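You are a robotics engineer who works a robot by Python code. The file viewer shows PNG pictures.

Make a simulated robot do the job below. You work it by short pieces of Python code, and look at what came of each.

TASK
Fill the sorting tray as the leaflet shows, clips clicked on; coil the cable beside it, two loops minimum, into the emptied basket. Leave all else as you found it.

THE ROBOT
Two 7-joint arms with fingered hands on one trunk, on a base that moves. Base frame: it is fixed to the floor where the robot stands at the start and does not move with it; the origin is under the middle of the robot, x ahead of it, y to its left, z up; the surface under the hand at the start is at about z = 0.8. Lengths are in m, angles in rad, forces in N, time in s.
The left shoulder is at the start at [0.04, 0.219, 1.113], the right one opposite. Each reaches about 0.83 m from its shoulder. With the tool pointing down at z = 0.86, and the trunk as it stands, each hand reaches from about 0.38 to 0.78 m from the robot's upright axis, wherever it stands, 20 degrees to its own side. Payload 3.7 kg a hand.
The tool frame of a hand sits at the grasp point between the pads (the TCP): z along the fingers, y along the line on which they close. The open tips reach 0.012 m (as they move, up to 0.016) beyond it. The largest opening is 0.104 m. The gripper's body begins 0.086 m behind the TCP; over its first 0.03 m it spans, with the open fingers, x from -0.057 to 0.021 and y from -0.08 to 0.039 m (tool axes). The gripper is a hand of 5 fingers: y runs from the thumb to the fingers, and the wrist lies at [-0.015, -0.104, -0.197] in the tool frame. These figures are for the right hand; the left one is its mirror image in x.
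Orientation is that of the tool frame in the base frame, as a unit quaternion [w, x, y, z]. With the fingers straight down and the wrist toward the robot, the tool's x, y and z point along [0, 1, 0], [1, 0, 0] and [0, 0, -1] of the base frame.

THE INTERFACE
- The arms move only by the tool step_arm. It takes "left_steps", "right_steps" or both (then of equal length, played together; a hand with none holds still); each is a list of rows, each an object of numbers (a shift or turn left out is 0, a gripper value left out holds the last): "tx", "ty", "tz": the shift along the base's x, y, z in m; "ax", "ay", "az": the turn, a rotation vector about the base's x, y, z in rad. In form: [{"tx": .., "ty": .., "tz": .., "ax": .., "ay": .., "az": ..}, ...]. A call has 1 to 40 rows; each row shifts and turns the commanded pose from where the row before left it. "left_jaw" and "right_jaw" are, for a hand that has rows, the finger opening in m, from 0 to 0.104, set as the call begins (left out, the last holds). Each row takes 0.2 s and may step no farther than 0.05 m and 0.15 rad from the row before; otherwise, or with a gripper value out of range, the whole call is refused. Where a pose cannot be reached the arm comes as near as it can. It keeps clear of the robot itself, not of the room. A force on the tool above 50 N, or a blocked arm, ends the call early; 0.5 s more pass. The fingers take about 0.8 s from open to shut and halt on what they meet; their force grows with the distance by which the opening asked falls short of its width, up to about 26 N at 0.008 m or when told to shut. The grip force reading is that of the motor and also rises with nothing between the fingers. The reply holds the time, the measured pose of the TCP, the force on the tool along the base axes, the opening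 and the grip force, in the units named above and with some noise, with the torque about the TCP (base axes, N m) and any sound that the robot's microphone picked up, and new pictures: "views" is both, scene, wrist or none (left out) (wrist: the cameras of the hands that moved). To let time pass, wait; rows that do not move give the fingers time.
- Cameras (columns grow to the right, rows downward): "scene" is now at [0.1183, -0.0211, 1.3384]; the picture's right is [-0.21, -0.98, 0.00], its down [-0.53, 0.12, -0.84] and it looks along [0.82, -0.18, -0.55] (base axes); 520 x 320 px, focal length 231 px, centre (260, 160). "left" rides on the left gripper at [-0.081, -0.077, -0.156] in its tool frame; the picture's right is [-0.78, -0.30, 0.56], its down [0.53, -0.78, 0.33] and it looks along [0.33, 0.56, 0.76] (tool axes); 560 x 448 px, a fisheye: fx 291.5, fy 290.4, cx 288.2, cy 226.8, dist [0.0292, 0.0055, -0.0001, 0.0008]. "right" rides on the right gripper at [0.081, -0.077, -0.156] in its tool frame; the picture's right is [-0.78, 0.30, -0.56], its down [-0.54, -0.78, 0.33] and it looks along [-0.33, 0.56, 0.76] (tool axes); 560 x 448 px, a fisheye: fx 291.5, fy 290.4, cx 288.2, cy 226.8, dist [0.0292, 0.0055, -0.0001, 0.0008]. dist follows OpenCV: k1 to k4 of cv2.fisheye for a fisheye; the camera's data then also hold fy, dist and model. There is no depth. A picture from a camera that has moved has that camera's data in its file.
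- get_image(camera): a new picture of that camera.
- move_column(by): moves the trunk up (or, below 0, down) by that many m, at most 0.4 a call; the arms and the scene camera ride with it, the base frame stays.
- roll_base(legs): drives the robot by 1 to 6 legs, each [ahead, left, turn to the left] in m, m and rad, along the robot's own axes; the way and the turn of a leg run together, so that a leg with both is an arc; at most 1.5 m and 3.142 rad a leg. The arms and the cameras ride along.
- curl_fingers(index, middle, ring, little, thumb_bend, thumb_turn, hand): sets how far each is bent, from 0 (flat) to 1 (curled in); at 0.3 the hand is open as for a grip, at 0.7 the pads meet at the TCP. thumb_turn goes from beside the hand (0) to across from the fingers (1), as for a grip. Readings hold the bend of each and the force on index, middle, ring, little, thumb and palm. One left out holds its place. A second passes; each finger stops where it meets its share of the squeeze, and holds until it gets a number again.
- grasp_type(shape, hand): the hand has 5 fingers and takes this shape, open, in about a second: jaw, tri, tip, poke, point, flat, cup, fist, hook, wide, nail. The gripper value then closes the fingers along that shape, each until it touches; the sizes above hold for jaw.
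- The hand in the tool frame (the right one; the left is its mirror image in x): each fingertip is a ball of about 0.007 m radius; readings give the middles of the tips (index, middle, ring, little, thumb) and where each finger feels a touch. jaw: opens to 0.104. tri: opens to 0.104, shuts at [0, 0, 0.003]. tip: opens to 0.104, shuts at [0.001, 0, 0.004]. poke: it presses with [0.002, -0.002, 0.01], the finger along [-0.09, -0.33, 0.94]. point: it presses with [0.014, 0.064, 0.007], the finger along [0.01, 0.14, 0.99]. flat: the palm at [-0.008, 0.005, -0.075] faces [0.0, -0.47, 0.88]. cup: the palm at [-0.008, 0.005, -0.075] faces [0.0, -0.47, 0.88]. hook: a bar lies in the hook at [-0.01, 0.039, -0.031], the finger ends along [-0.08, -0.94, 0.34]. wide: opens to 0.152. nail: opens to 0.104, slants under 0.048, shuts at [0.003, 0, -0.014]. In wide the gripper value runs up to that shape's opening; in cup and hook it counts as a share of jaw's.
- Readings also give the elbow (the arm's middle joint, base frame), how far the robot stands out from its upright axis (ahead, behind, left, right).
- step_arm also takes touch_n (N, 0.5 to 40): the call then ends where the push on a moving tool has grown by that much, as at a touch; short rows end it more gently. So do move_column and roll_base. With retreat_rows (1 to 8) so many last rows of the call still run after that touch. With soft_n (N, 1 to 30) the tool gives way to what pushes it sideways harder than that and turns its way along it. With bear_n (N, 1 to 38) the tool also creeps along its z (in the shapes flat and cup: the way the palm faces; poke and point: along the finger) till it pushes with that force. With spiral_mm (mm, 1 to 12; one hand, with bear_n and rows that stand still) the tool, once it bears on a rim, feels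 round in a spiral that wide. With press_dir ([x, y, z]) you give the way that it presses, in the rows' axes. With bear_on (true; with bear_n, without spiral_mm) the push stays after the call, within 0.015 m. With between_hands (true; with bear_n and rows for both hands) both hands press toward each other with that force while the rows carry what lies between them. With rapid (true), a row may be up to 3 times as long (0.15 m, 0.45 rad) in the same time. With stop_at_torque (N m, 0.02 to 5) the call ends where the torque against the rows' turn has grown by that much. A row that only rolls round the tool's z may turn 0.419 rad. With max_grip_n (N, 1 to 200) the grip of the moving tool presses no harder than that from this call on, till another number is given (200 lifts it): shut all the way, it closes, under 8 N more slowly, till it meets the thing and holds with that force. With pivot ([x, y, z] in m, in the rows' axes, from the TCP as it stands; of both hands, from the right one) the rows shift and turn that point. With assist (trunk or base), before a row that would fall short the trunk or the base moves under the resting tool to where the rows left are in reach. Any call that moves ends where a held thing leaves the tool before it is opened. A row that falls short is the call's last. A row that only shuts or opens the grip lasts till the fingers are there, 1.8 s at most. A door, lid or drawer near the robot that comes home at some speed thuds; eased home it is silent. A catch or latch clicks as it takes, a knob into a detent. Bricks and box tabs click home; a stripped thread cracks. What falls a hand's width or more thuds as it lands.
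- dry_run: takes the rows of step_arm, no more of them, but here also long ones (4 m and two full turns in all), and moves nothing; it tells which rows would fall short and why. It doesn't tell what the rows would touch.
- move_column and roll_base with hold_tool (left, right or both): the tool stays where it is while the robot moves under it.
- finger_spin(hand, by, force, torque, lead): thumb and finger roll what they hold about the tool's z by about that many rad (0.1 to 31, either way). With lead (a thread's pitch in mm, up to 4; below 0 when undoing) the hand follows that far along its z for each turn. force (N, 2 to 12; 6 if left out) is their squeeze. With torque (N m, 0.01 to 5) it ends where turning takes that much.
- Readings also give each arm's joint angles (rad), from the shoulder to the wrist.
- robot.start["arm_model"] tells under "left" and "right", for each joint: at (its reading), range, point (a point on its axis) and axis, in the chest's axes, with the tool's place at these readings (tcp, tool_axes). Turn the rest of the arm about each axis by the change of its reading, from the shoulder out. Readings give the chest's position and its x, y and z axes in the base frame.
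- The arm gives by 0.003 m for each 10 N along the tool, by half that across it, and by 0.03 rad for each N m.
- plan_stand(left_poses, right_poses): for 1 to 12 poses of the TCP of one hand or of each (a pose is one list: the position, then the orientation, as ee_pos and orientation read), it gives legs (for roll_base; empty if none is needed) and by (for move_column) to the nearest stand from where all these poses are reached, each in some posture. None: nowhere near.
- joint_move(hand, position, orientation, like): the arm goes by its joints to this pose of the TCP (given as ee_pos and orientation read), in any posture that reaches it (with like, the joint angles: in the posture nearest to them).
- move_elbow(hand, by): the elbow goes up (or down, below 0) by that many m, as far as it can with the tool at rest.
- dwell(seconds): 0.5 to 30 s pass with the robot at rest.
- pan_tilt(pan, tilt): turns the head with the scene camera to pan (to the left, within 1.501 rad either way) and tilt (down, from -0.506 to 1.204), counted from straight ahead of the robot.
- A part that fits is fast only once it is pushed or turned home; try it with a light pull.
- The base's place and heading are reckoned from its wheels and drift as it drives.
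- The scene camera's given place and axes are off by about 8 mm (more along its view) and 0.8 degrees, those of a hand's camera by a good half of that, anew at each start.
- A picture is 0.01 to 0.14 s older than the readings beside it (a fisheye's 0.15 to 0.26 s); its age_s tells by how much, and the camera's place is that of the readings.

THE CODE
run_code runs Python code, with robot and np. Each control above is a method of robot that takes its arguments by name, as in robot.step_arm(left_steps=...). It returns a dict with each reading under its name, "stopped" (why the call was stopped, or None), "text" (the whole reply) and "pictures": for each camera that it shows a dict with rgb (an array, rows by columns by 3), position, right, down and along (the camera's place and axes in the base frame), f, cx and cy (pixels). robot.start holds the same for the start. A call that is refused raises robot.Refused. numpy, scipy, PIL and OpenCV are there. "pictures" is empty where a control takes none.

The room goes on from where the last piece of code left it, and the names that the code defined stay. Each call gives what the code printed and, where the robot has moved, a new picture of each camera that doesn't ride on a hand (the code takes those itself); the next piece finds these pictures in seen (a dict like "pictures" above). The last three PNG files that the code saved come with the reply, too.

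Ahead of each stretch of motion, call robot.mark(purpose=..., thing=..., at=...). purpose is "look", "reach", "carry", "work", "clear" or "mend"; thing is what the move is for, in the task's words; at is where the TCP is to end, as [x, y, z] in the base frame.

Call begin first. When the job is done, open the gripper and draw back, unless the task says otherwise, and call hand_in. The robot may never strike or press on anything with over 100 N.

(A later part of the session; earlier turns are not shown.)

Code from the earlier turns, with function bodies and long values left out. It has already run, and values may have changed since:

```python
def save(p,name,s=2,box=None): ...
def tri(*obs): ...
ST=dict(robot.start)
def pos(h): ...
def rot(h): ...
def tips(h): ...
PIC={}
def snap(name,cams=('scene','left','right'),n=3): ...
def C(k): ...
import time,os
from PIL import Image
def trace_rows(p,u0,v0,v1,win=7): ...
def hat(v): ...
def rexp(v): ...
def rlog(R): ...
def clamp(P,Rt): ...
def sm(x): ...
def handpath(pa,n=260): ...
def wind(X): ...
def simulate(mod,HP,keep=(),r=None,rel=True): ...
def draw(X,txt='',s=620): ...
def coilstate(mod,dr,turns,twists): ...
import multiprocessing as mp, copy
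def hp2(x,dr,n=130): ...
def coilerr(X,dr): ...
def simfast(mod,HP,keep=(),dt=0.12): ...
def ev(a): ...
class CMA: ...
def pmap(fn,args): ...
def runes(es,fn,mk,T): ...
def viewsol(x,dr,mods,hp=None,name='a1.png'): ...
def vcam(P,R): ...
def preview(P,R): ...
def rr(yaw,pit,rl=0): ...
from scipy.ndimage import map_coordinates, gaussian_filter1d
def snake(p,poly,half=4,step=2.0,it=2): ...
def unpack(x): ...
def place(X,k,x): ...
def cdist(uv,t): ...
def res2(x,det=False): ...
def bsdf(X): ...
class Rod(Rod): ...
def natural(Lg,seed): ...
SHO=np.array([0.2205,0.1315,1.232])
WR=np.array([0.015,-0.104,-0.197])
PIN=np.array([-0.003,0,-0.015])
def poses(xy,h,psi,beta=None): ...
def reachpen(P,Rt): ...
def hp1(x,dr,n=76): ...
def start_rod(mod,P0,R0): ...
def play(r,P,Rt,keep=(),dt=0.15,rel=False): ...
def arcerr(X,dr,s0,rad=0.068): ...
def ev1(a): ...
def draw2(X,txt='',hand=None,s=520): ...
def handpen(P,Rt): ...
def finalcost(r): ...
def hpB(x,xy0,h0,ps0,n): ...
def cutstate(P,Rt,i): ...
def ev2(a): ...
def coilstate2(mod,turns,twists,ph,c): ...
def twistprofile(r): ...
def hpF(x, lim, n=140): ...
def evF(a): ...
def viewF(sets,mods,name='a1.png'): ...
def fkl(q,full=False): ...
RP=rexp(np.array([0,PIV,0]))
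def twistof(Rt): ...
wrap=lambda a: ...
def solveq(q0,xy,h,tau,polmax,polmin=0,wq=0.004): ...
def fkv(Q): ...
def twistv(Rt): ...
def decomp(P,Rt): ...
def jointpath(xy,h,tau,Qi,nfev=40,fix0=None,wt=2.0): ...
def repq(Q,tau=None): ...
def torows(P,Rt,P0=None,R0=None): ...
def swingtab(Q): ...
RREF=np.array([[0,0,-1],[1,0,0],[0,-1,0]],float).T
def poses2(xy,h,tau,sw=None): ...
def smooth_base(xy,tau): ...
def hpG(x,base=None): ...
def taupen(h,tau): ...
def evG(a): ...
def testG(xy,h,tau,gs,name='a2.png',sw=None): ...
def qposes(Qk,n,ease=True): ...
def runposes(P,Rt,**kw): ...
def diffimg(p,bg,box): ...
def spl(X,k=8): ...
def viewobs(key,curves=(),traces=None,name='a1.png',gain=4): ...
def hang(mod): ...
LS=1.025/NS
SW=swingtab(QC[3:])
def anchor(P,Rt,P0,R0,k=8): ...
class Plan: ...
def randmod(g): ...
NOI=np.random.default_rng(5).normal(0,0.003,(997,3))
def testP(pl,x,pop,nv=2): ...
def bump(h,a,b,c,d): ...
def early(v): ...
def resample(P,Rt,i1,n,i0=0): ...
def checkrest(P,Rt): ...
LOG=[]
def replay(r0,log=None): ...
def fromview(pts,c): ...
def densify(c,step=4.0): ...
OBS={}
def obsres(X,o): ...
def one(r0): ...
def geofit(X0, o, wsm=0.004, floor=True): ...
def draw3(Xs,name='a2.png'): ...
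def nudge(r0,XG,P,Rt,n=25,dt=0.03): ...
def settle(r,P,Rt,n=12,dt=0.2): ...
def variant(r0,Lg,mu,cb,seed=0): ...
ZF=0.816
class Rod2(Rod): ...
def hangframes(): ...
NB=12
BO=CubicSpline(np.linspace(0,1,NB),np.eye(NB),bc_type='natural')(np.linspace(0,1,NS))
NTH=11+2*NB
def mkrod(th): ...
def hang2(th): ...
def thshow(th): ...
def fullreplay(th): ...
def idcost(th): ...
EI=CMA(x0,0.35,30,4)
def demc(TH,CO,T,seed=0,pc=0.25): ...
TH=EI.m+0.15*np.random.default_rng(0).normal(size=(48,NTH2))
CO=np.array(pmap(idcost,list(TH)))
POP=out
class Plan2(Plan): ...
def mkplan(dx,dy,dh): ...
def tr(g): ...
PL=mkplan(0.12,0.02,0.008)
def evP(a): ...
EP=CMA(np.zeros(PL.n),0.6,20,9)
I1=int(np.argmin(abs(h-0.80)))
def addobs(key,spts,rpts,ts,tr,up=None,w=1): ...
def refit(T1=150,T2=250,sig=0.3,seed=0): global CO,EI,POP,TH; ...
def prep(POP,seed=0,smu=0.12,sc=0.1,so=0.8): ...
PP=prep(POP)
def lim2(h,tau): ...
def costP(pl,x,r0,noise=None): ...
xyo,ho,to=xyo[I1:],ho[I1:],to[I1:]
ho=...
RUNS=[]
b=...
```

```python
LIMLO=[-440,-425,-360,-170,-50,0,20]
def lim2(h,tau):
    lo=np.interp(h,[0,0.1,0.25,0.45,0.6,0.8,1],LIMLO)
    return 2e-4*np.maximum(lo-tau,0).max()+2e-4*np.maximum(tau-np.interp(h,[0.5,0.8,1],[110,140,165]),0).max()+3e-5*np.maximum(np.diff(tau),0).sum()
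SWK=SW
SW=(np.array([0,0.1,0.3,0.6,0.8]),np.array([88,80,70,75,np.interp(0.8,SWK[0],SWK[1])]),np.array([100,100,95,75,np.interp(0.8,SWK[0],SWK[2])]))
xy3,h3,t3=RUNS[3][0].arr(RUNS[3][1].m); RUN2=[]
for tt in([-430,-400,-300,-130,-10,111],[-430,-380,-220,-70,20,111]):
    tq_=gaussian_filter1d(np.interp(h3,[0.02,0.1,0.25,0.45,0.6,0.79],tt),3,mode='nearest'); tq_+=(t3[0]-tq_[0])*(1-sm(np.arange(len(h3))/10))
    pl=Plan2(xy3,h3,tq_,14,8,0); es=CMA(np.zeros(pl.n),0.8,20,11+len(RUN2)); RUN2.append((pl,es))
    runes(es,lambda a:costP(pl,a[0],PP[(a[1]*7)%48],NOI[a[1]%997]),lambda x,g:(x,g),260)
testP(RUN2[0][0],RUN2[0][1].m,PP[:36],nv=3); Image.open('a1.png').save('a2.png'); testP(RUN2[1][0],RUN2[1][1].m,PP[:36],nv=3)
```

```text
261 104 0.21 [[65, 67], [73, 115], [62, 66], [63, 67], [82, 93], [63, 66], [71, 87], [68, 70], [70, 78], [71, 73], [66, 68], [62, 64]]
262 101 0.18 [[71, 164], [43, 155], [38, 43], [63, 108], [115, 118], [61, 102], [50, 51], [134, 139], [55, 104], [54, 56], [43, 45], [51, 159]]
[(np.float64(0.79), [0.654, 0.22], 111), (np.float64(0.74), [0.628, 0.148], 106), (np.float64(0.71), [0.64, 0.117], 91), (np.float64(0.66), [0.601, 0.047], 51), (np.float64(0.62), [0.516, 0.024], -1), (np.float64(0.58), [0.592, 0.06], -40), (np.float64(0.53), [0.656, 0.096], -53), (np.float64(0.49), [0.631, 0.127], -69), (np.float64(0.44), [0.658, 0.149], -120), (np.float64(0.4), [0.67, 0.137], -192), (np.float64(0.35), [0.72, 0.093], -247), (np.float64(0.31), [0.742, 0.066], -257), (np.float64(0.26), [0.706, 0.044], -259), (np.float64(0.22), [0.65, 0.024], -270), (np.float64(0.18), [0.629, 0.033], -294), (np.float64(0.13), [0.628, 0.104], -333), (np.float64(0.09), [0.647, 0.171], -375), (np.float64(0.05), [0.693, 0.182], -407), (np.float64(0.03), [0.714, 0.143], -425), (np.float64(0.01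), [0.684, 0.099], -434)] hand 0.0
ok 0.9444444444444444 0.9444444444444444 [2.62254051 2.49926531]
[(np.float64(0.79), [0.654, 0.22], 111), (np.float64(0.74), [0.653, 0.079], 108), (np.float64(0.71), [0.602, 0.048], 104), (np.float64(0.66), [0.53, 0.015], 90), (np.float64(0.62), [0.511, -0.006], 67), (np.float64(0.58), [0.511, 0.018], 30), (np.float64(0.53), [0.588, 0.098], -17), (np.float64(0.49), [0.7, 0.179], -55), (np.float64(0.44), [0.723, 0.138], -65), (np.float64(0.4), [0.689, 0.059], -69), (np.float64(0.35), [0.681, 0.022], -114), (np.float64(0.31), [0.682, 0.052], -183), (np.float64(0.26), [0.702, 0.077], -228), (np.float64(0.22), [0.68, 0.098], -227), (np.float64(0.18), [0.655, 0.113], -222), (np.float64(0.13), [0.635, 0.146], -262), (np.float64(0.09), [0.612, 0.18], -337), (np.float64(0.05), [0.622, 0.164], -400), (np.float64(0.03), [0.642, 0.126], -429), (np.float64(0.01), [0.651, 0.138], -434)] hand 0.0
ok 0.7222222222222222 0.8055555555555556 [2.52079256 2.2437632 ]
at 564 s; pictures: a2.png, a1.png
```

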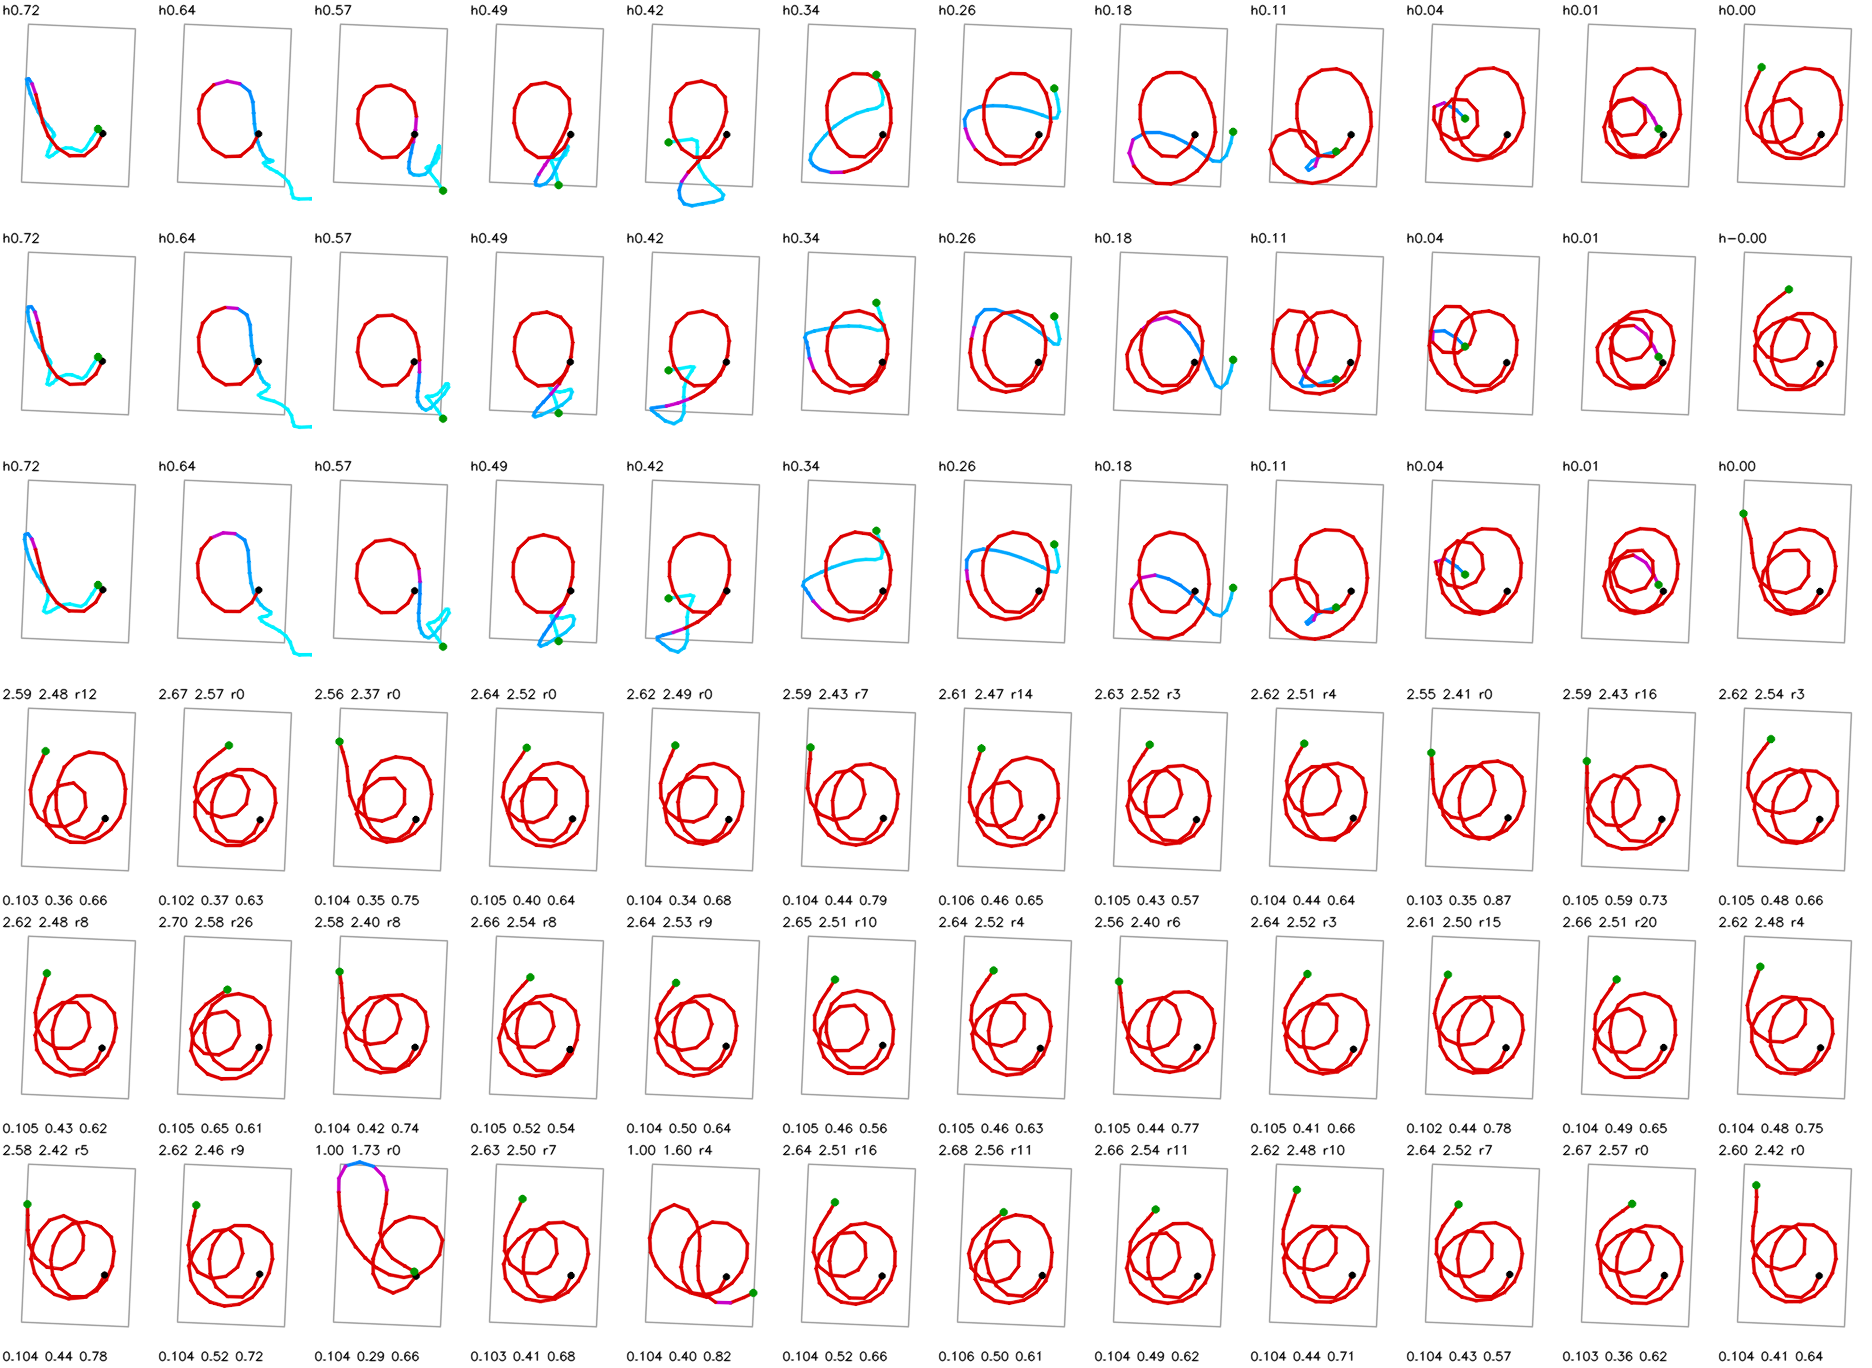

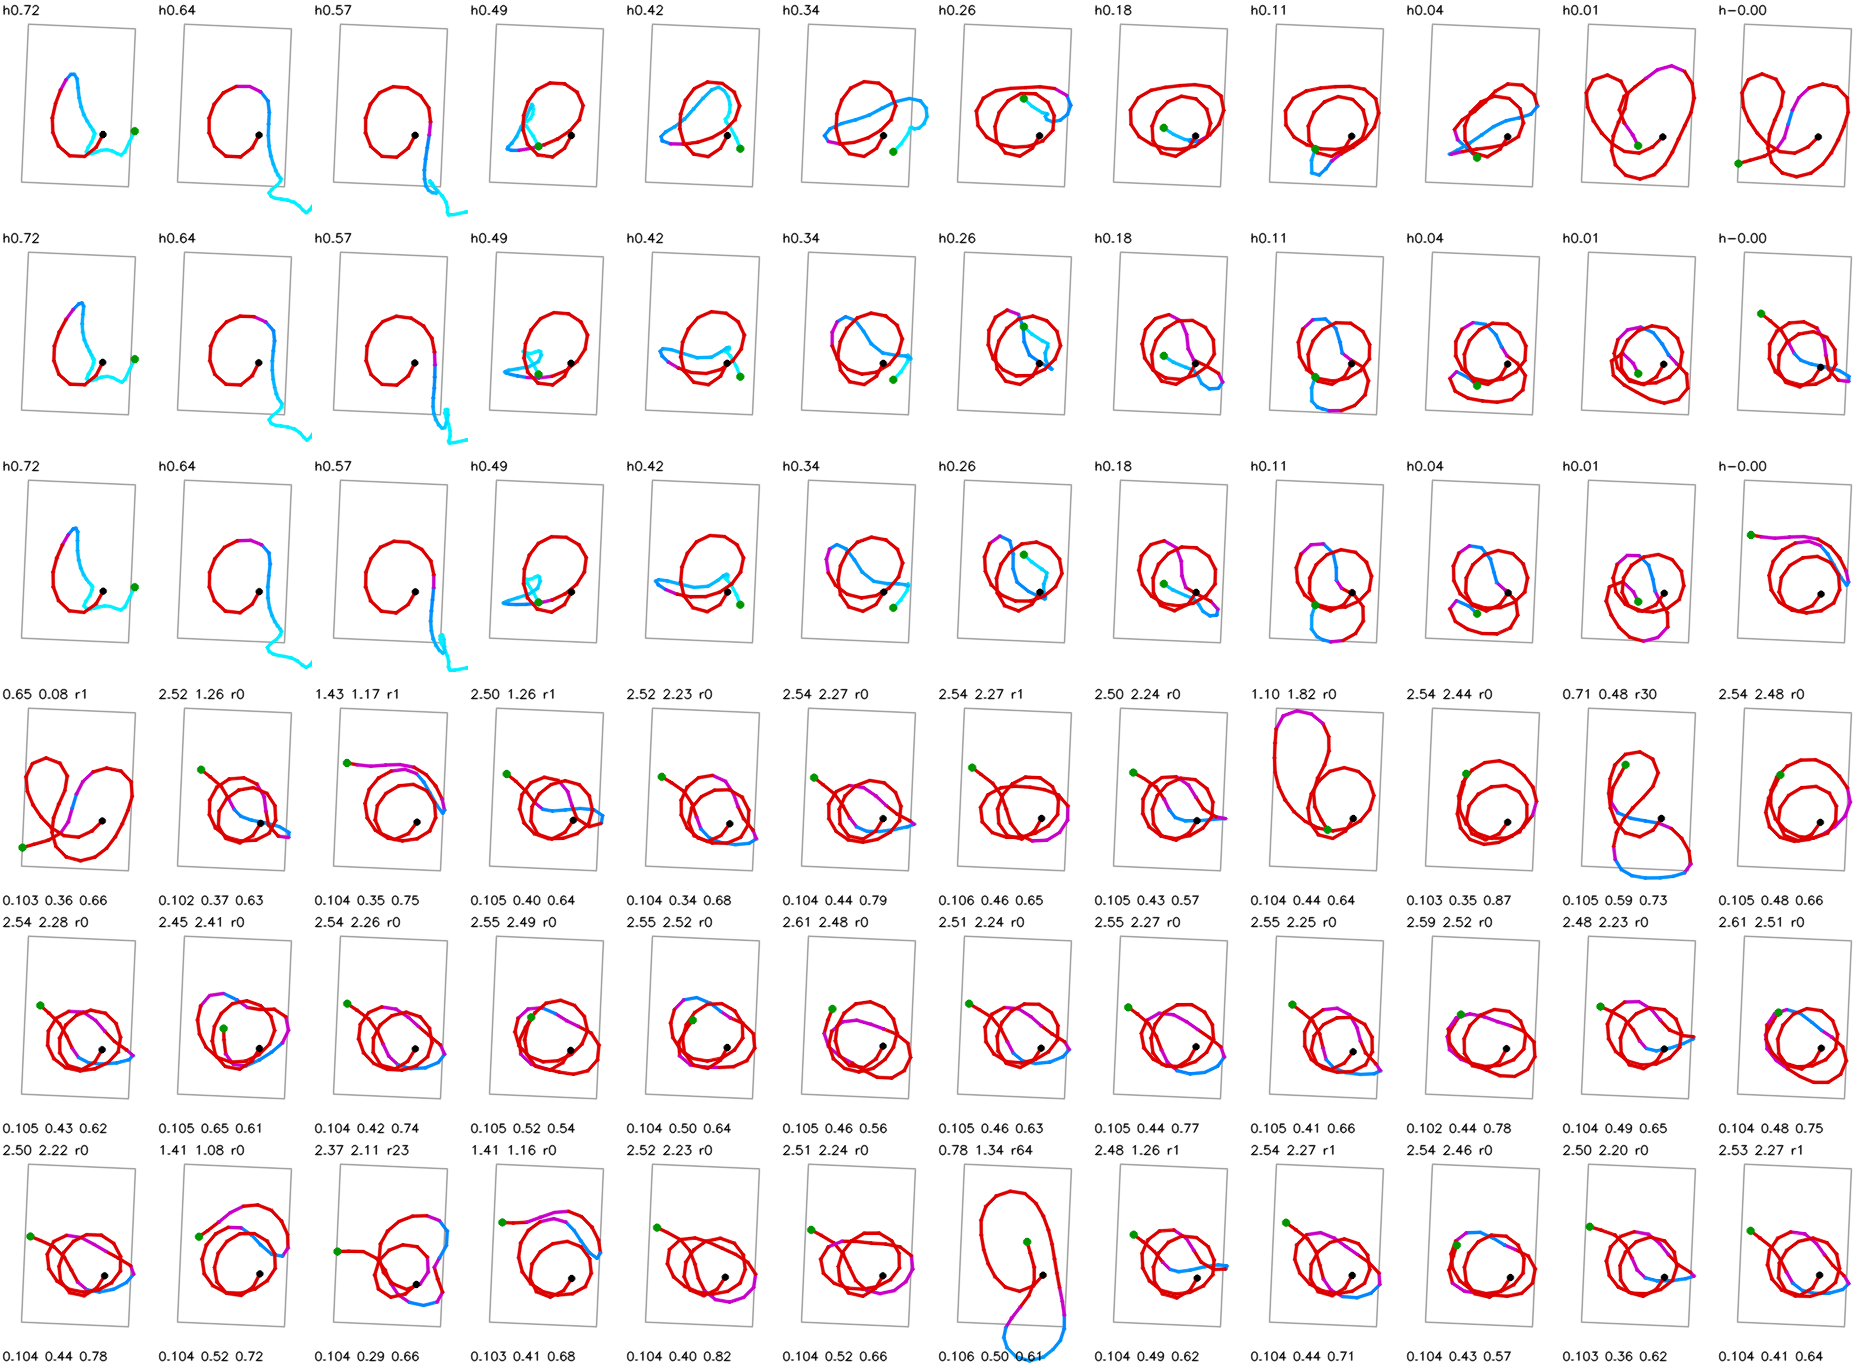

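```python
qn=np.array(ST['left_joint angles'])
xy_,h_,t_=RUN2[0][0].arr(RUN2[0][1].m); ii_=np.linspace(0,len(h_)-1,40).astype(int)
KT=np.array([-111,0,100,200,260,300,360,430.]); KQ=np.array([qn,(2.1,0.7,-1.2,1.7,1.8,-1.7,1.5),(2.1,0.6,-1.8,1.5,2.3,-1.6,-0.3),(2.1,0.5,-2.1,1.8,1.7,-1.4,-1.7),(2.0,0.5,-2.1,1.9,1.0,-0.6,-2.4),(1.8,0.5,-2.0,2.0,0.0,0.0,-2.5),(1.6,0.5,-2.0,1.8,-1.2,0.7,-2.5),(1.5,0.5,-2.0,1.4,-1.6,1.2,-2.8)])
Qi=np.c_[[np.interp(-t_[ii_],KT,KQ[:,j]) for j in range(7)]].T
QD,c_=jointpath(xy_[ii_],h_[ii_],t_[ii_],Qi,nfev=120,fix0=qn); print(c_); repq(QD,t_[ii_])
P_,R_,_=fkv(QD); print(checkrest(P_,R_))
```

```text
code209:36: RuntimeWarning: invalid value encountered in multiply
  x1=x-np.linalg.solve(A+lamb*np.eye(n*7),g); r1=f(x1)
1.8581115106399122
0.79 [0.65 0.22] 111 111 pol 81 az 143 z [ 0.7  0.5 -0.5] [ 2.1  0.4 -1.   1.4  0.  -1.9  1. ] [0.47 0.25 1.39]
0.77 [0.64 0.18] 111 111 pol 87 az 132 z [ 0.8  0.4 -0.3] [ 2.1  0.5 -1.1  1.7  0.2 -1.8  1. ] [0.46 0.29 1.38]
0.75 [0.63 0.15] 107 107 pol 90 az 125 z [ 0.9  0.4 -0.3] [ 2.1  0.6 -1.2  1.9  0.3 -1.8  1.1] [0.45 0.3  1.39]
0.73 [0.63 0.14] 102 102 pol 89 az 121 z [ 0.9  0.3 -0.3] [ 2.2  0.6 -1.3  1.9  0.3 -1.8  1.2] [0.44 0.3  1.39]
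0.72 [0.64 0.13] 94 95 pol 88 az 119 z [ 0.9  0.2 -0.4] [ 2.2  0.6 -1.3  1.9  0.4 -1.8  1.3] [0.44 0.3  1.4 ]
0.70 [0.64 0.09] 80 81 pol 88 az 113 z [ 0.8  0.1 -0.5] [ 2.2  0.5 -1.3  1.9  0.6 -1.8  1.4] [0.44 0.28 1.41]
0.67 [0.62 0.06] 59 59 pol 88 az 104 z [ 0.7 -0.1 -0.7] [ 2.3  0.5 -1.2  1.9  0.9 -1.7  1.4] [0.43 0.28 1.42]
0.65 [0.57 0.03] 33 33 pol 90 az 92 z [ 0.5 -0.2 -0.8] [ 2.3  0.5 -1.1  1.9  1.3 -1.7  1.4] [0.42 0.28 1.43]
0.63 [0.52 0.02] 6 6 pol 91 az 80 z [ 0.2 -0.2 -0.9] [ 2.3  0.5 -1.   1.9  1.7 -1.7  1.3] [0.42 0.29 1.43]
0.60 [0.52 0.03] -17 -17 pol 89 az 71 z [-0.1 -0.2 -1. ] [ 2.3  0.6 -1.1  1.8  1.9 -1.7  1.2] [0.42 0.3  1.42]
0.58 [0.57 0.05] -36 -35 pol 80 az 65 z [-0.3 -0.3 -0.9] [ 2.1  0.6 -1.1  1.6  2.1 -1.7  0.9] [0.44 0.31 1.38]
0.56 [0.63 0.07] -45 -46 pol 69 az 59 z [-0.5 -0.3 -0.8] [ 2.   0.6 -1.2  1.4  2.2 -1.7  0.6] [0.45 0.32 1.35]
0.54 [0.66 0.09] -50 -51 pol 63 az 52 z [-0.6 -0.4 -0.8] [ 2.   0.7 -1.3  1.3  2.3 -1.6  0.4] [0.45 0.33 1.34]
0.52 [0.65 0.11] -56 -56 pol 64 az 45 z [-0.6 -0.3 -0.8] [ 2.   0.8 -1.4  1.3  2.4 -1.6  0.2] [0.44 0.34 1.34]
0.50 [0.63 0.12] -65 -64 pol 70 az 36 z [-0.5 -0.2 -0.8] [ 2.1  0.8 -1.5  1.4  2.5 -1.6  0.1] [0.42 0.36 1.34]
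0.47 [0.64 0.14] -81 -81 pol 84 az 24 z [-0.4  0.1 -0.9] [ 2.1  0.8 -1.6  1.5  2.4 -1.7 -0.2] [0.42 0.35 1.36]
0.45 [0.65 0.15] -109 -109 pol 96 az 8 z [-0.2  0.4 -0.9] [ 2.2  0.7 -1.7  1.5  2.2 -1.8 -0.5] [0.42 0.34 1.38]
0.43 [0.66 0.15] -144 -144 pol 100 az -11 z [ 0.   0.7 -0.7] [ 2.3  0.7 -1.9  1.6  2.1 -1.8 -0.8] [0.42 0.33 1.4 ]
0.41 [0.67 0.14] -180 -180 pol 94 az -33 z [ 0.3  0.8 -0.5] [ 2.3  0.6 -2.   1.7  1.9 -1.8 -1. ] [0.43 0.31 1.41]
0.39 [0.68 0.13] -213 -213 pol 83 az -54 z [ 0.6  0.7 -0.3] [ 2.3  0.5 -2.   1.9  1.6 -1.7 -1.3] [0.44 0.29 1.41]
0.36 [0.7 0.1] -236 -237 pol 72 az -71 z [ 0.8  0.6 -0.2] [ 2.2  0.5 -2.1  1.9  1.4 -1.7 -1.5] [0.46 0.27 1.4 ]
0.34 [0.73 0.09] -250 -250 pol 66 az -83 z [ 0.9  0.4 -0.1] [ 2.1  0.4 -2.2  1.9  1.2 -1.6 -1.6] [0.48 0.26 1.38]
0.32 [0.74 0.07] -256 -256 pol 63 az -90 z [ 0.9  0.3 -0.1] [ 2.1  0.4 -2.2  1.9  1.1 -1.5 -1.7] [0.49 0.25 1.36]
0.30 [0.74 0.06] -257 -257 pol 62 az -94 z [ 1.   0.3 -0.1] [ 2.   0.4 -2.1  1.9  1.1 -1.5 -1.7] [0.5  0.25 1.35]
0.28 [0.72 0.05] -258 -258 pol 61 az -99 z [ 1.   0.2 -0.2] [ 2.   0.4 -2.1  1.9  1.  -1.5 -1.7] [0.5  0.25 1.33]
0.26 [0.7  0.04] -260 -260 pol 60 az -106 z [ 1.   0.1 -0.3] [ 1.9  0.4 -2.1  2.   1.  -1.6 -1.8] [0.51 0.25 1.32]
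0.23 [0.67 0.03] -265 -265 pol 61 az -114 z [ 1.   0.  -0.3] [ 1.9  0.4 -2.1  2.1  1.  -1.5 -1.8] [0.51 0.25 1.31]
0.21 [0.64 0.02] -273 -273 pol 65 az -123 z [ 0.9 -0.1 -0.3] [ 1.9  0.5 -2.1  2.1  0.9 -1.4 -1.8] [0.5  0.27 1.3 ]
0.19 [0.63 0.02] -285 -285 pol 70 az -131 z [ 0.9 -0.3 -0.3] [ 1.8  0.6 -2.2  2.2  0.7 -1.3 -1.9] [0.49 0.3  1.29]
0.17 [0.63 0.04] -301 -300 pol 74 az -140 z [ 0.8 -0.5 -0.3] [ 1.8  0.8 -2.3  2.2  0.5 -0.9 -2. ] [0.45 0.35 1.27]
0.15 [0.63 0.08] -319 -319 pol 76 az -150 z [ 0.7 -0.7 -0.1] [ 1.7  1.  -2.3  2.1  0.2 -0.5 -2.1] [0.4  0.4  1.24]
0.13 [0.63 0.12] -341 -340 pol 73 az -168 z [ 0.4 -0.9 -0.1] [ 1.7  1.1 -2.4  1.9 -0.1  0.  -2.2] [0.37 0.42 1.23]
0.11 [0.64 0.15] -361 -362 pol 70 az 160 z [-0.  -1.  -0.2] [ 1.6  1.  -2.3  1.6 -0.4  0.5 -2.3] [0.4  0.4  1.23]
0.09 [0.65 0.18] -381 -381 pol 75 az 125 z [-0.5 -0.8 -0.5] [ 1.6  0.8 -2.2  1.3 -0.7  0.9 -2.4] [0.44 0.37 1.23]
0.07 [0.68 0.18] -397 -397 pol 83 az 101 z [-0.7 -0.4 -0.6] [ 1.5  0.7 -2.1  1.1 -0.9  1.1 -2.7] [0.47 0.33 1.21]
0.05 [0.7  0.18] -409 -411 pol 91 az 85 z [-0.7 -0.1 -0.7] [ 1.5  0.5 -2.   1.  -1.2  1.2 -2.8] [0.5  0.29 1.19]
0.04 [0.71 0.16] -416 -420 pol 98 az 75 z [-0.7  0.1 -0.7] [ 1.4  0.5 -2.   0.9 -1.4  1.2 -2.8] [0.51 0.27 1.18]
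0.03 [0.71 0.13] -422 -427 pol 101 az 66 z [-0.6  0.2 -0.8] [ 1.4  0.4 -2.   1.1 -1.5  1.1 -2.8] [0.51 0.26 1.18]
0.02 [0.7  0.11] -426 -431 pol 102 az 57 z [-0.5  0.3 -0.8] [ 1.4  0.5 -2.   1.2 -1.6  1.  -2.8] [0.51 0.27 1.19]
0.02 [0.68 0.1 ] -428 -434 pol 103 az 50 z [-0.4  0.3 -0.9] [ 1.5  0.5 -2.1  1.4 -1.7  0.9 -2.8] [0.5  0.29 1.2 ]
every row is in reach
at 564 s; pictures: scene
```

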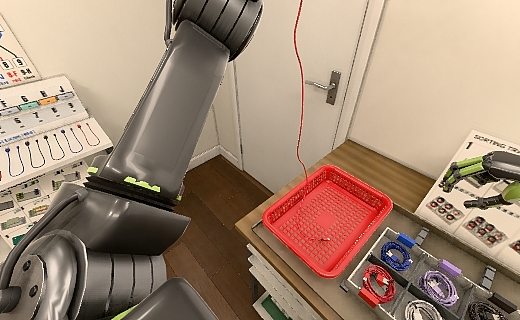

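```python
def swingtau(Q,t0):
    P,R,_=fkv(Q); xy,h,t,pol=decomp(P,R); t=t+360*np.round((t0-t[0])/360); d=twistv(R)[2]; az=np.degrees(np.unwrap(np.arctan2(d[:,1],d[:,0]))); de=az-t; de-=360*np.round((de[0]-90)/360)
    g=np.arange(-480,131,5.); Wt=np.exp(-0.5*((g[:,None]-t)/12)**2)+1e-30*np.exp(-abs(g[:,None]-t)/5); Wt/=Wt.sum(1)[:,None]
    return g,Wt@pol,Wt@de
def poses2(xy,h,tau,sw=None):
    sw=sw or SW; pol=np.radians(np.interp(tau,sw[0],sw[1])); az=np.radians(tau+np.interp(tau,sw[0],sw[2]))
    d=np.c_[np.sin(pol)*np.cos(az),np.sin(pol)*np.sin(az),-np.cos(pol)]; a=np.c_[np.sin(az),-np.cos(az),0*az]*pol[:,None]
    Rc=rexp(a)@rexp(np.outer(np.radians(tau),[0,0,1]))@RREF; Rt=Rc@RP.T
    return np.c_[xy-d[:,:2]*0.06*sm(h/0.25)[:,None],ZF+h]-Rt@PIN,Rt
HPTS=np.array([(-0.006,0.03,-0.018),(-0.006,0.058,-0.035),(0,0.066,-0.06),(0,-0.03,-0.018),(0,-0.058,-0.03),(0,-0.066,-0.055),(0.055,0.035,-0.04),(0.06,0.0,-0.045),(0.06,0.045,-0.07),(-0.025,0,-0.015),(0.057,0.04,-0.1),(-0.02,0.045,-0.09),(-0.02,-0.08,-0.1),(0.057,-0.05,-0.11),(0.02,0.0,-0.16),(-0.1,-0.085,-0.155)])
def handclear(P,Rt):
    Q=(P[:,None,:]+np.einsum('nab,kb->nka',Rt,HPTS)).reshape(-1,3); u,h,e=bsdf(Q)
    return np.minimum(np.maximum(-e.max(1),h-0.056),h+0.004).reshape(len(P),-1)
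def handpen(P,Rt):
    k=P[:,2]<ZF+0.2
    return np.maximum(0.014-handclear(P[k],Rt[k]),0).max() if k.any() else 0
def finalcost(r):
    w,t=np.abs(wind(r.X)); S=spl(r.X,3); d=np.linalg.norm(S[:,:2]-r.X[:,:2].mean(0),axis=1)
    return coilerr(r.X,-1)+0.012*min(max(2.4-w,0),1)+0.012*min(max(2.3-t,0),1)+0.0003*r.rim+0.5*max(0.045-d.min(),0)*(w>1.9)+0.0225*(w<=1.9)
SW=swingtau(QD,111); LIMLO=[-428,-410,-340,-150,-30,60,60]
xyr,hr,tr_=xy_.copy(),h_.copy(),np.maximum(t_,-426); hr=np.maximum(hr,0.016)
PL=Plan2(xyr,hr,tr_,14,8,0); print(handpen(*PL.poses(np.zeros(PL.n))))
def evP(a): return np.mean([min(costP(PL,a[0],PP[(g*7)%len(PP)],NOI[g%997]),0.15) for g in a[1]])
EP=CMA(np.zeros(PL.n),0.5,20,21); runes(EP,evP,lambda x,g:(x,(2*g,2*g+1)),560)
```

```text
0.014943508215334017
561 113 0.15 [[42, 45], [44, 46], [58, 60], [37, 38], [43, 44], [41, 43], [44, 45], [41, 42], [48, 49], [46, 47], [39, 41], [59, 61]]
at 564 s; pictures: none, as the robot has not moved
```

```python
runes(EP,evP,lambda x,g:(x,(2*g,2*g+1)),520); testP(PL,EP.m,PP,nv=2)
```

```text
522 218 0.05 [[45, 46], [40, 42], [61, 62], [50, 50], [46, 48], [51, 52], [46, 46], [40, 41], [48, 49], [41, 41], [66, 67], [47, 49]]
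[(np.float64(0.79), [0.654, 0.22], 111), (np.float64(0.74), [0.628, 0.156], 71), (np.float64(0.71), [0.626, 0.115], 42), (np.float64(0.66), [0.602, 0.045], 26), (np.float64(0.62), [0.569, 0.041], 22), (np.float64(0.58), [0.628, 0.046], 15), (np.float64(0.53), [0.677, 0.06], -3), (np.float64(0.49), [0.667, 0.098], -36), (np.float64(0.44), [0.674, 0.111], -81), (np.float64(0.4), [0.695, 0.115], -139), (np.float64(0.35), [0.773, 0.077], -215), (np.float64(0.31), [0.776, 0.024], -277), (np.float64(0.26), [0.677, 0.003], -319), (np.float64(0.22), [0.594, 0.023], -331), (np.float64(0.18), [0.581, 0.052], -332), (np.float64(0.13), [0.589, 0.094], -344), (np.float64(0.09), [0.609, 0.133], -367), (np.float64(0.05), [0.642, 0.139], -391), (np.float64(0.03), [0.662, 0.118], -412), (np.float64(0.02), [0.675, 0.109], -424)] hand 0.0119
ok 1.0 1.0 [2.52457619 2.39139897]
at 564 s; pictures: a1.png
```

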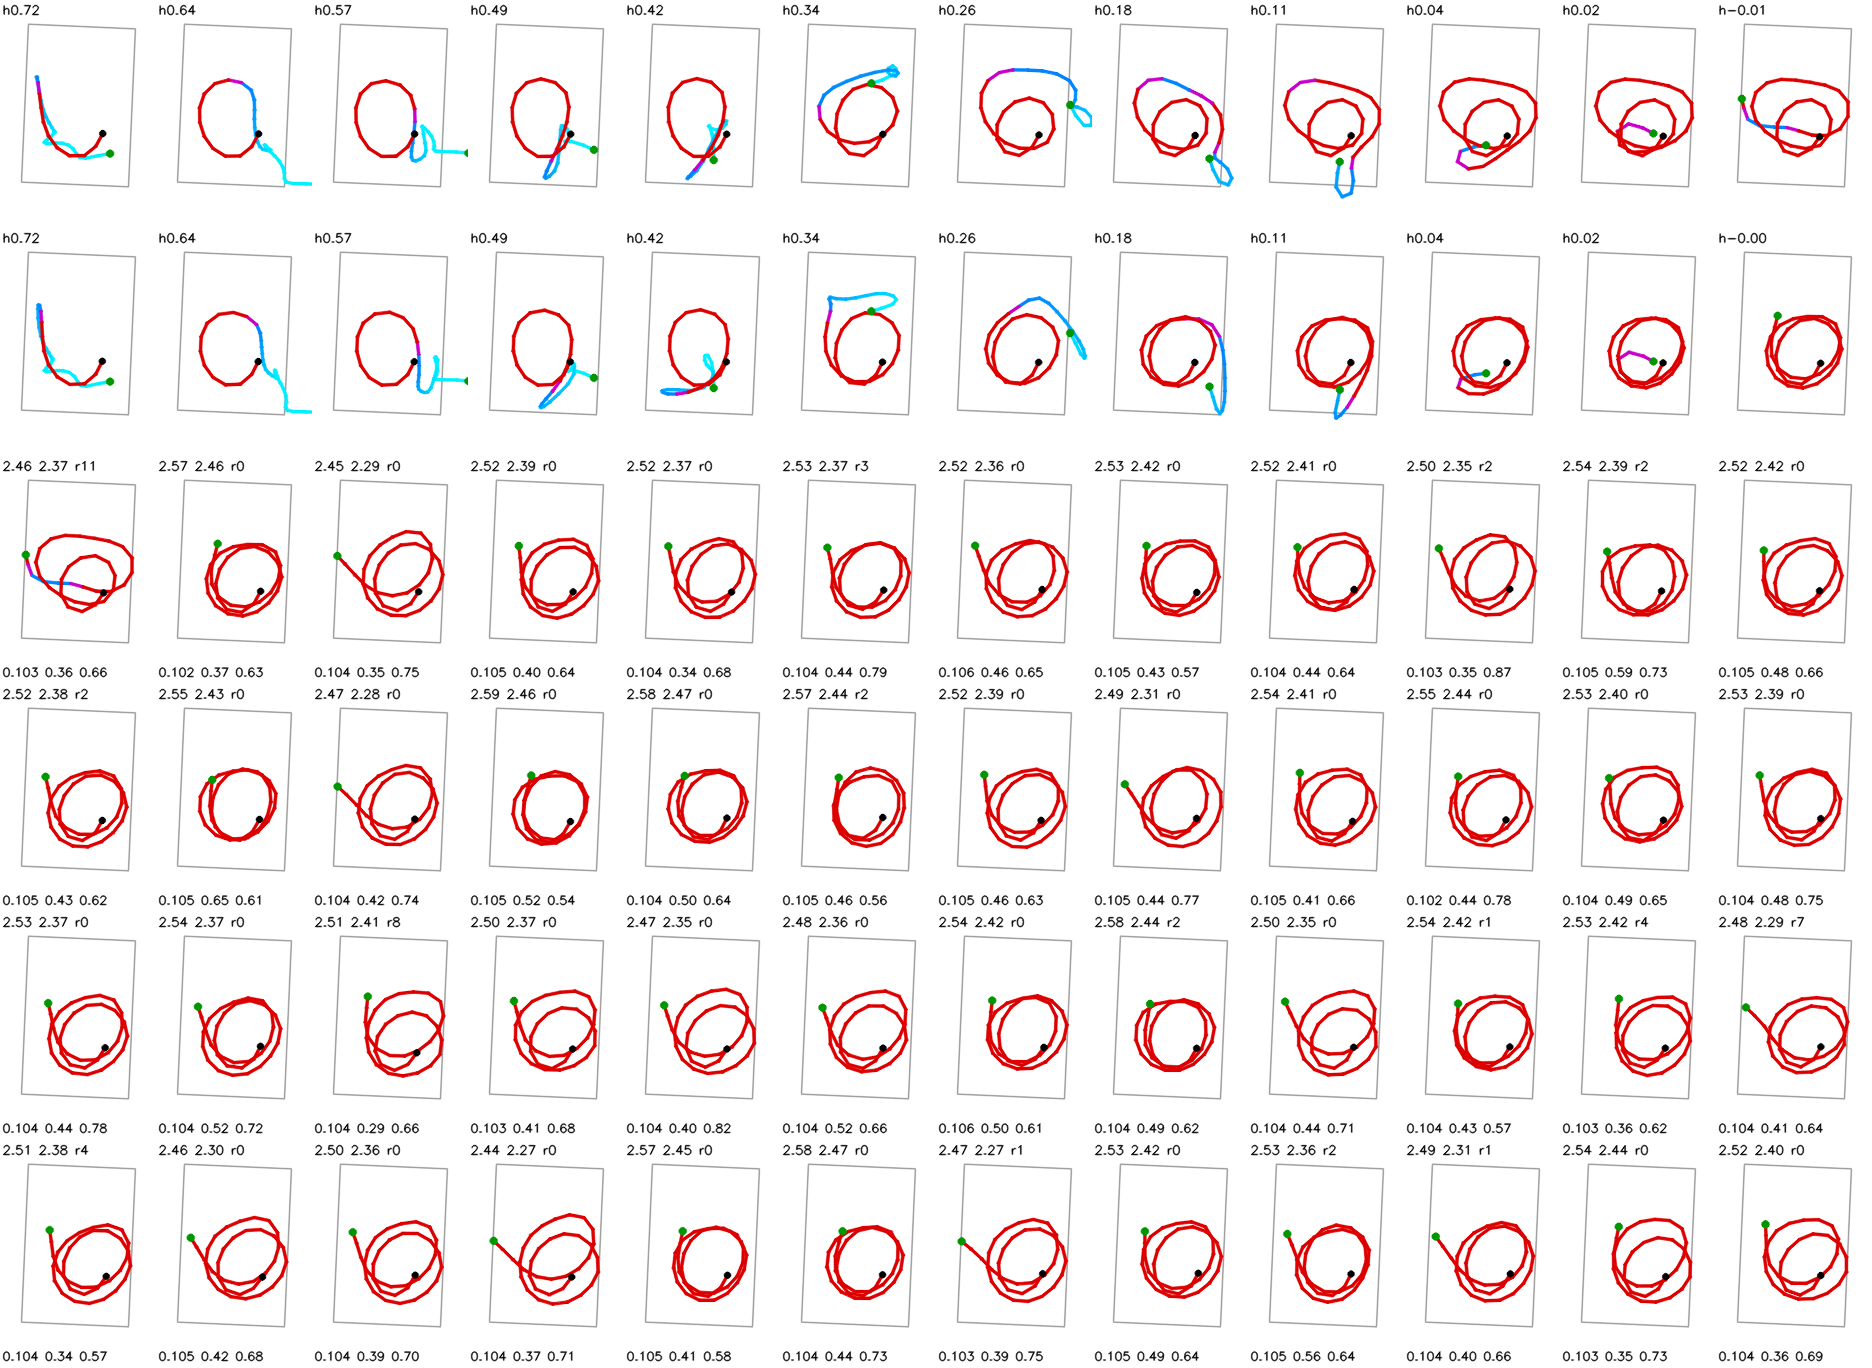

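```python
def planjoints(pl,x,Qg,tg,n=40,show=True):
    xy,h,tau=pl.arr(x); ii=np.unique(np.linspace(0,len(h)-1,min(n,len(h))).astype(int)); qn=np.array(ST['left_joint angles']); o_=np.argsort(-tg,kind='stable')
    Qi=np.c_[[np.interp(-tau[ii],-tg[o_],Qg[o_,j]) for j in range(7)]].T
    with np.errstate(all='ignore'): Q,c=jointpath(xy[ii],h[ii],tau[ii],Qi,nfev=60,fix0=qn)
    if show: print(c); repq(Q,tau[ii])
    return Q,tau[ii]
TD=t_[ii_]; QE,TE=planjoints(PL,EP.m,QD,TD)
P,Rt=PL.poses(EP.m); xy,h,tau=PL.arr(EP.m); print(checkrest(P,Rt))
RH=np.vstack([tips('right'),pos('right')+(rot('right')@np.array([[0,0.05,-0.05],[-0.05,0.04,-0.08],[0,-0.06,-0.06],[0.02,0,-0.1],[0.081,-0.077,-0.156]]).T).T]); print(RH.round(2))
def rclear(r0):
    r=copy.copy(r0); fr=play(r,P,Rt,keep=range(len(P))); return min(np.linalg.norm(X[:,None]-RH,axis=2).min() for X in fr)
print(np.round(pmap(rclear,PP[:12]),3)); LH=(P[:,None,:]+np.einsum('nab,kb->nka',Rt,HPTS)); print(np.linalg.norm(LH[:,:,None]-RH,axis=3).min())
hc=handclear(P,Rt); print([(round(h[i],3),round(hc[i].min(),3),int(hc[i].argmin())) for i in range(len(P)-32,len(P),2)])
```

```text
1.0129032852142963
0.79 [0.65 0.22] 111 111 pol 81 az 143 z [ 0.7  0.5 -0.5] [ 2.1  0.4 -1.   1.4  0.  -1.9  1. ] [0.47 0.25 1.39]
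0.77 [0.64 0.19] 98 99 pol 83 az 125 z [ 0.9  0.3 -0.4] [ 2.1  0.5 -1.   1.7  0.3 -1.8  1. ] [0.46 0.29 1.38]
0.75 [0.63 0.16] 78 78 pol 78 az 110 z [ 0.9 -0.  -0.5] [ 2.1  0.6 -0.9  1.9  0.6 -1.7  1.2] [0.45 0.31 1.37]
0.73 [0.62 0.15] 60 59 pol 69 az 101 z [ 0.8 -0.3 -0.5] [ 2.   0.7 -0.8  1.9  0.8 -1.7  1.3] [0.44 0.33 1.36]
0.72 [0.63 0.13] 46 46 pol 60 az 96 z [ 0.7 -0.5 -0.5] [ 2.   0.7 -0.8  1.9  1.  -1.6  1.5] [0.44 0.34 1.35]
0.70 [0.63 0.09] 36 36 pol 55 az 93 z [ 0.6 -0.6 -0.5] [ 1.9  0.7 -0.8  1.9  1.1 -1.6  1.6] [0.45 0.33 1.34]
0.67 [0.61 0.05] 28 28 pol 53 az 91 z [ 0.5 -0.7 -0.6] [ 1.9  0.7 -0.8  2.   1.2 -1.5  1.7] [0.46 0.32 1.34]
0.65 [0.59 0.04] 24 24 pol 56 az 90 z [ 0.4 -0.7 -0.6] [ 2.   0.7 -0.8  2.   1.3 -1.6  1.8] [0.45 0.33 1.35]
0.63 [0.57 0.04] 22 23 pol 59 az 91 z [ 0.4 -0.6 -0.7] [ 2.   0.7 -0.9  2.1  1.3 -1.6  1.8] [0.44 0.33 1.35]
0.60 [0.58 0.04] 21 21 pol 62 az 94 z [ 0.3 -0.6 -0.7] [ 2.   0.7 -0.9  2.1  1.4 -1.6  1.7] [0.44 0.34 1.35]
0.58 [0.61 0.05] 17 17 pol 63 az 97 z [ 0.2 -0.6 -0.8] [ 2.   0.7 -1.   2.   1.4 -1.5  1.7] [0.45 0.33 1.34]
0.56 [0.65 0.05] 10 10 pol 64 az 97 z [ 0.1 -0.6 -0.8] [ 1.9  0.7 -1.1  1.8  1.5 -1.5  1.5] [0.46 0.33 1.33]
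0.54 [0.68 0.06] 0 0 pol 67 az 92 z [-0.  -0.6 -0.8] [ 1.9  0.7 -1.1  1.7  1.6 -1.4  1.3] [0.46 0.33 1.32]
0.52 [0.67 0.07] -13 -13 pol 71 az 84 z [-0.2 -0.5 -0.8] [ 1.9  0.7 -1.2  1.6  1.8 -1.5  1.1] [0.46 0.33 1.32]
0.50 [0.67 0.09] -29 -29 pol 77 az 72 z [-0.3 -0.3 -0.9] [ 1.9  0.7 -1.2  1.5  1.9 -1.5  0.8] [0.45 0.33 1.32]
0.47 [0.67 0.11] -49 -49 pol 84 az 55 z [-0.4 -0.1 -0.9] [ 1.9  0.7 -1.3  1.5  2.  -1.6  0.4] [0.45 0.33 1.33]
0.45 [0.67 0.11] -73 -73 pol 91 az 36 z [-0.4  0.1 -0.9] [ 2.   0.7 -1.4  1.5  2.1 -1.7  0.1] [0.46 0.32 1.34]
0.43 [0.68 0.11] -99 -99 pol 96 az 17 z [-0.2  0.4 -0.9] [ 2.   0.6 -1.6  1.5  2.1 -1.8 -0.3] [0.46 0.32 1.35]
0.41 [0.69 0.12] -129 -129 pol 100 az -2 z [-0.1  0.6 -0.8] [ 2.1  0.6 -1.7  1.5  2.  -1.8 -0.6] [0.46 0.31 1.36]
0.39 [0.72 0.11] -160 -160 pol 100 az -22 z [ 0.2  0.7 -0.7] [ 2.1  0.5 -1.8  1.5  1.8 -1.7 -0.9] [0.47 0.29 1.37]
0.36 [0.75 0.09] -193 -193 pol 99 az -43 z [ 0.5  0.7 -0.5] [ 2.1  0.5 -1.9  1.5  1.6 -1.6 -1.2] [0.48 0.27 1.37]
0.34 [0.78 0.07] -226 -226 pol 94 az -66 z [ 0.8  0.6 -0.3] [ 2.   0.4 -1.9  1.6  1.4 -1.5 -1.4] [0.49 0.26 1.36]
0.32 [0.79 0.04] -258 -258 pol 84 az -91 z [ 1.   0.2 -0.2] [ 2.   0.5 -2.   1.7  1.2 -1.3 -1.7] [0.49 0.27 1.35]
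0.30 [0.76 0.02] -286 -286 pol 72 az -117 z [ 1.  -0.2 -0.1] [ 2.   0.5 -2.1  1.9  0.9 -1.  -1.9] [0.48 0.29 1.33]
0.28 [0.72 0.  ] -308 -308 pol 64 az -141 z [ 0.8 -0.6 -0.1] [ 2.   0.6 -2.2  2.   0.6 -0.8 -2.1] [0.47 0.32 1.32]
0.26 [0.66 0.  ] -323 -323 pol 61 az -158 z [ 0.6 -0.8 -0.1] [ 1.9  0.8 -2.2  2.2  0.5 -0.7 -2.3] [0.45 0.35 1.31]
0.23 [0.61 0.01] -330 -330 pol 61 az -165 z [ 0.5 -0.8 -0.1] [ 1.9  0.9 -2.3  2.3  0.3 -0.6 -2.3] [0.42 0.37 1.29]
0.21 [0.59 0.03] -332 -332 pol 64 az -165 z [ 0.5 -0.8 -0.1] [ 1.9  1.  -2.3  2.3  0.2 -0.6 -2.3] [0.41 0.39 1.27]
0.19 [0.58 0.04] -332 -332 pol 67 az -163 z [ 0.5 -0.8 -0.1] [ 1.8  1.  -2.3  2.3  0.1 -0.5 -2.3] [0.39 0.41 1.26]
0.17 [0.58 0.06] -334 -333 pol 70 az -162 z [ 0.5 -0.8 -0.1] [ 1.7  1.1 -2.3  2.2  0.  -0.4 -2.2] [0.37 0.42 1.24]
0.15 [0.59 0.08] -339 -338 pol 72 az -165 z [ 0.5 -0.9 -0. ] [ 1.7  1.1 -2.3  2.1 -0.1 -0.2 -2.1] [0.36 0.42 1.23]
0.13 [0.59 0.1 ] -348 -348 pol 74 az -174 z [ 0.3 -0.9 -0. ] [ 1.6  1.1 -2.3  2.  -0.2  0.1 -2.1] [0.36 0.42 1.23]
0.11 [0.6  0.12] -359 -359 pol 74 az 168 z [ 0.1 -1.  -0.1] [ 1.6  1.1 -2.3  1.8 -0.4  0.4 -2.1] [0.38 0.41 1.23]
0.09 [0.61 0.14] -371 -371 pol 76 az 145 z [-0.3 -0.9 -0.3] [ 1.7  0.9 -2.3  1.6 -0.6  0.7 -2.2] [0.42 0.39 1.24]
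0.07 [0.63 0.14] -383 -383 pol 80 az 121 z [-0.5 -0.7 -0.5] [ 1.6  0.8 -2.3  1.4 -0.8  0.8 -2.3] [0.45 0.35 1.24]
0.05 [0.65 0.14] -395 -395 pol 84 az 100 z [-0.6 -0.4 -0.6] [ 1.6  0.7 -2.3  1.3 -1.   0.9 -2.5] [0.48 0.33 1.23]
0.04 [0.66 0.13] -406 -406 pol 87 az 83 z [-0.6 -0.2 -0.7] [ 1.5  0.6 -2.2  1.3 -1.1  0.9 -2.7] [0.49 0.31 1.21]
0.03 [0.66 0.11] -414 -414 pol 90 az 70 z [-0.6 -0.  -0.8] [ 1.5  0.6 -2.1  1.3 -1.3  0.9 -2.8] [0.49 0.3  1.2 ]
0.02 [0.67 0.1 ] -417 -419 pol 93 az 62 z [-0.5  0.1 -0.9] [ 1.5  0.6 -2.1  1.4 -1.4  0.9 -2.8] [0.49 0.3  1.2 ]
0.02 [0.67 0.11] -420 -424 pol 98 az 56 z [-0.4  0.2 -0.9] [ 1.5  0.6 -2.1  1.4 -1.6  0.8 -2.8] [0.49 0.3  1.2 ]
every row is in reach

[[ 0.77 -0.07  1.09]
 [ 0.78 -0.07  1.09]
 [ 0.8  -0.12  1.13]
 [ 0.81 -0.12  1.13]
 [ 0.77 -0.11  1.07]
 [ 0.78 -0.06  1.15]
 [ 0.83 -0.08  1.17]
 [ 0.78 -0.17  1.12]
 [ 0.76 -0.13  1.18]
 [ 0.7  -0.22  1.2 ]]
[0.075 0.086 0.087 0.084 0.086 0.084 0.088 0.085 0.087 0.086 0.086 0.087]
0.07819318712825626
[(np.float64(0.176), np.float64(0.06), 2), (np.float64(0.161), np.float64(0.046), 2), (np.float64(0.146), np.float64(0.033), 8), (np.float64(0.132), np.float64(0.019), 8), (np.float64(0.119), np.float64(0.007), 8), (np.float64(0.106), np.float64(0.01), 8), (np.float64(0.093), np.float64(0.022), 7), (np.float64(0.08), np.float64(0.016), 10), (np.float64(0.068), np.float64(0.014), 10), (np.float64(0.055), np.float64(0.02), 10), (np.float64(0.042), np.float64(0.018), 1), (np.float64(0.036), np.float64(0.015), 1), (np.float64(0.031), np.float64(0.013), 1), (np.float64(0.026), np.float64(0.01), 1), (np.float64(0.021), np.float64(0.006), 1), (np.float64(0.016), np.float64(0.002), 1)]
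at 564 s; pictures: scene
```

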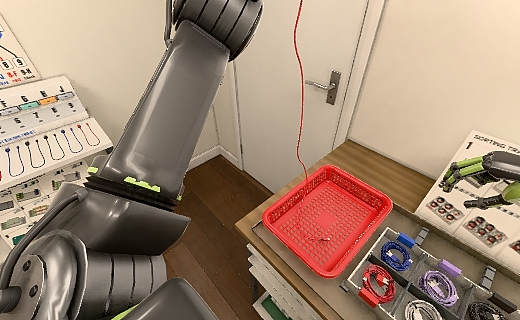

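```python
def runstage(hstop,n):
    global I1
    I1=int(np.argmin(abs(h-hstop))); PS,RS=resample(P,Rt,I1,n); rows=torows(PS,RS)
    mt=max(np.linalg.norm([r['tx'],r['ty'],r['tz']]) for r in rows); mr=max(np.linalg.norm([r['ax'],r['ay'],r['az']]) for r in rows)
    t=robot.dry_run(left_steps=rows)['text']; print(I1,t[:60],round(mt,3),round(mr,3))
    if t.startswith('every') and mr<0.149:
        robot.mark(purpose='work',thing='cable',at=[float(v) for v in PS[-1]])
        runposes(PS,RS)
runstage(0.565,40)
```

```text
31 every row is in reach
left fingertips at the last pose, as n 0.017 0.08
stopped None err [-0.1  0.3 -0.2] [-0.3 -0.4  0.3] q [2.025, 0.588, -1.082, 1.876, 1.318, -1.611, 1.197] gap 0.01 F [0.1, 0.1, 0.2] chest [0.1938, -0.0849, 1.2314] 572.4
at 572 s; pictures: scene
```

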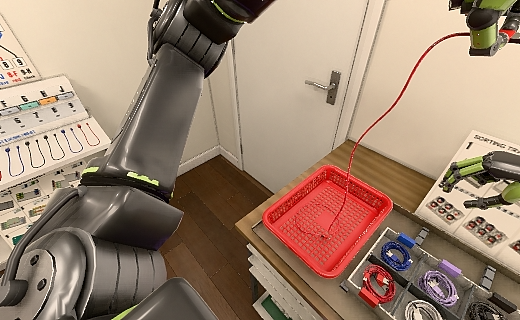

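```python
snap('n3',cams=('scene','right','left'),n=4)
rs=[replay(PP[j],LOG[-1:]) for j in range(4)]
viewobs('n3',[r.X for r in rs]); save(PIC['n3l'],'a3.png',2)
```

```text
at 572 s; pictures: a1.png, a2.png, a3.png
```

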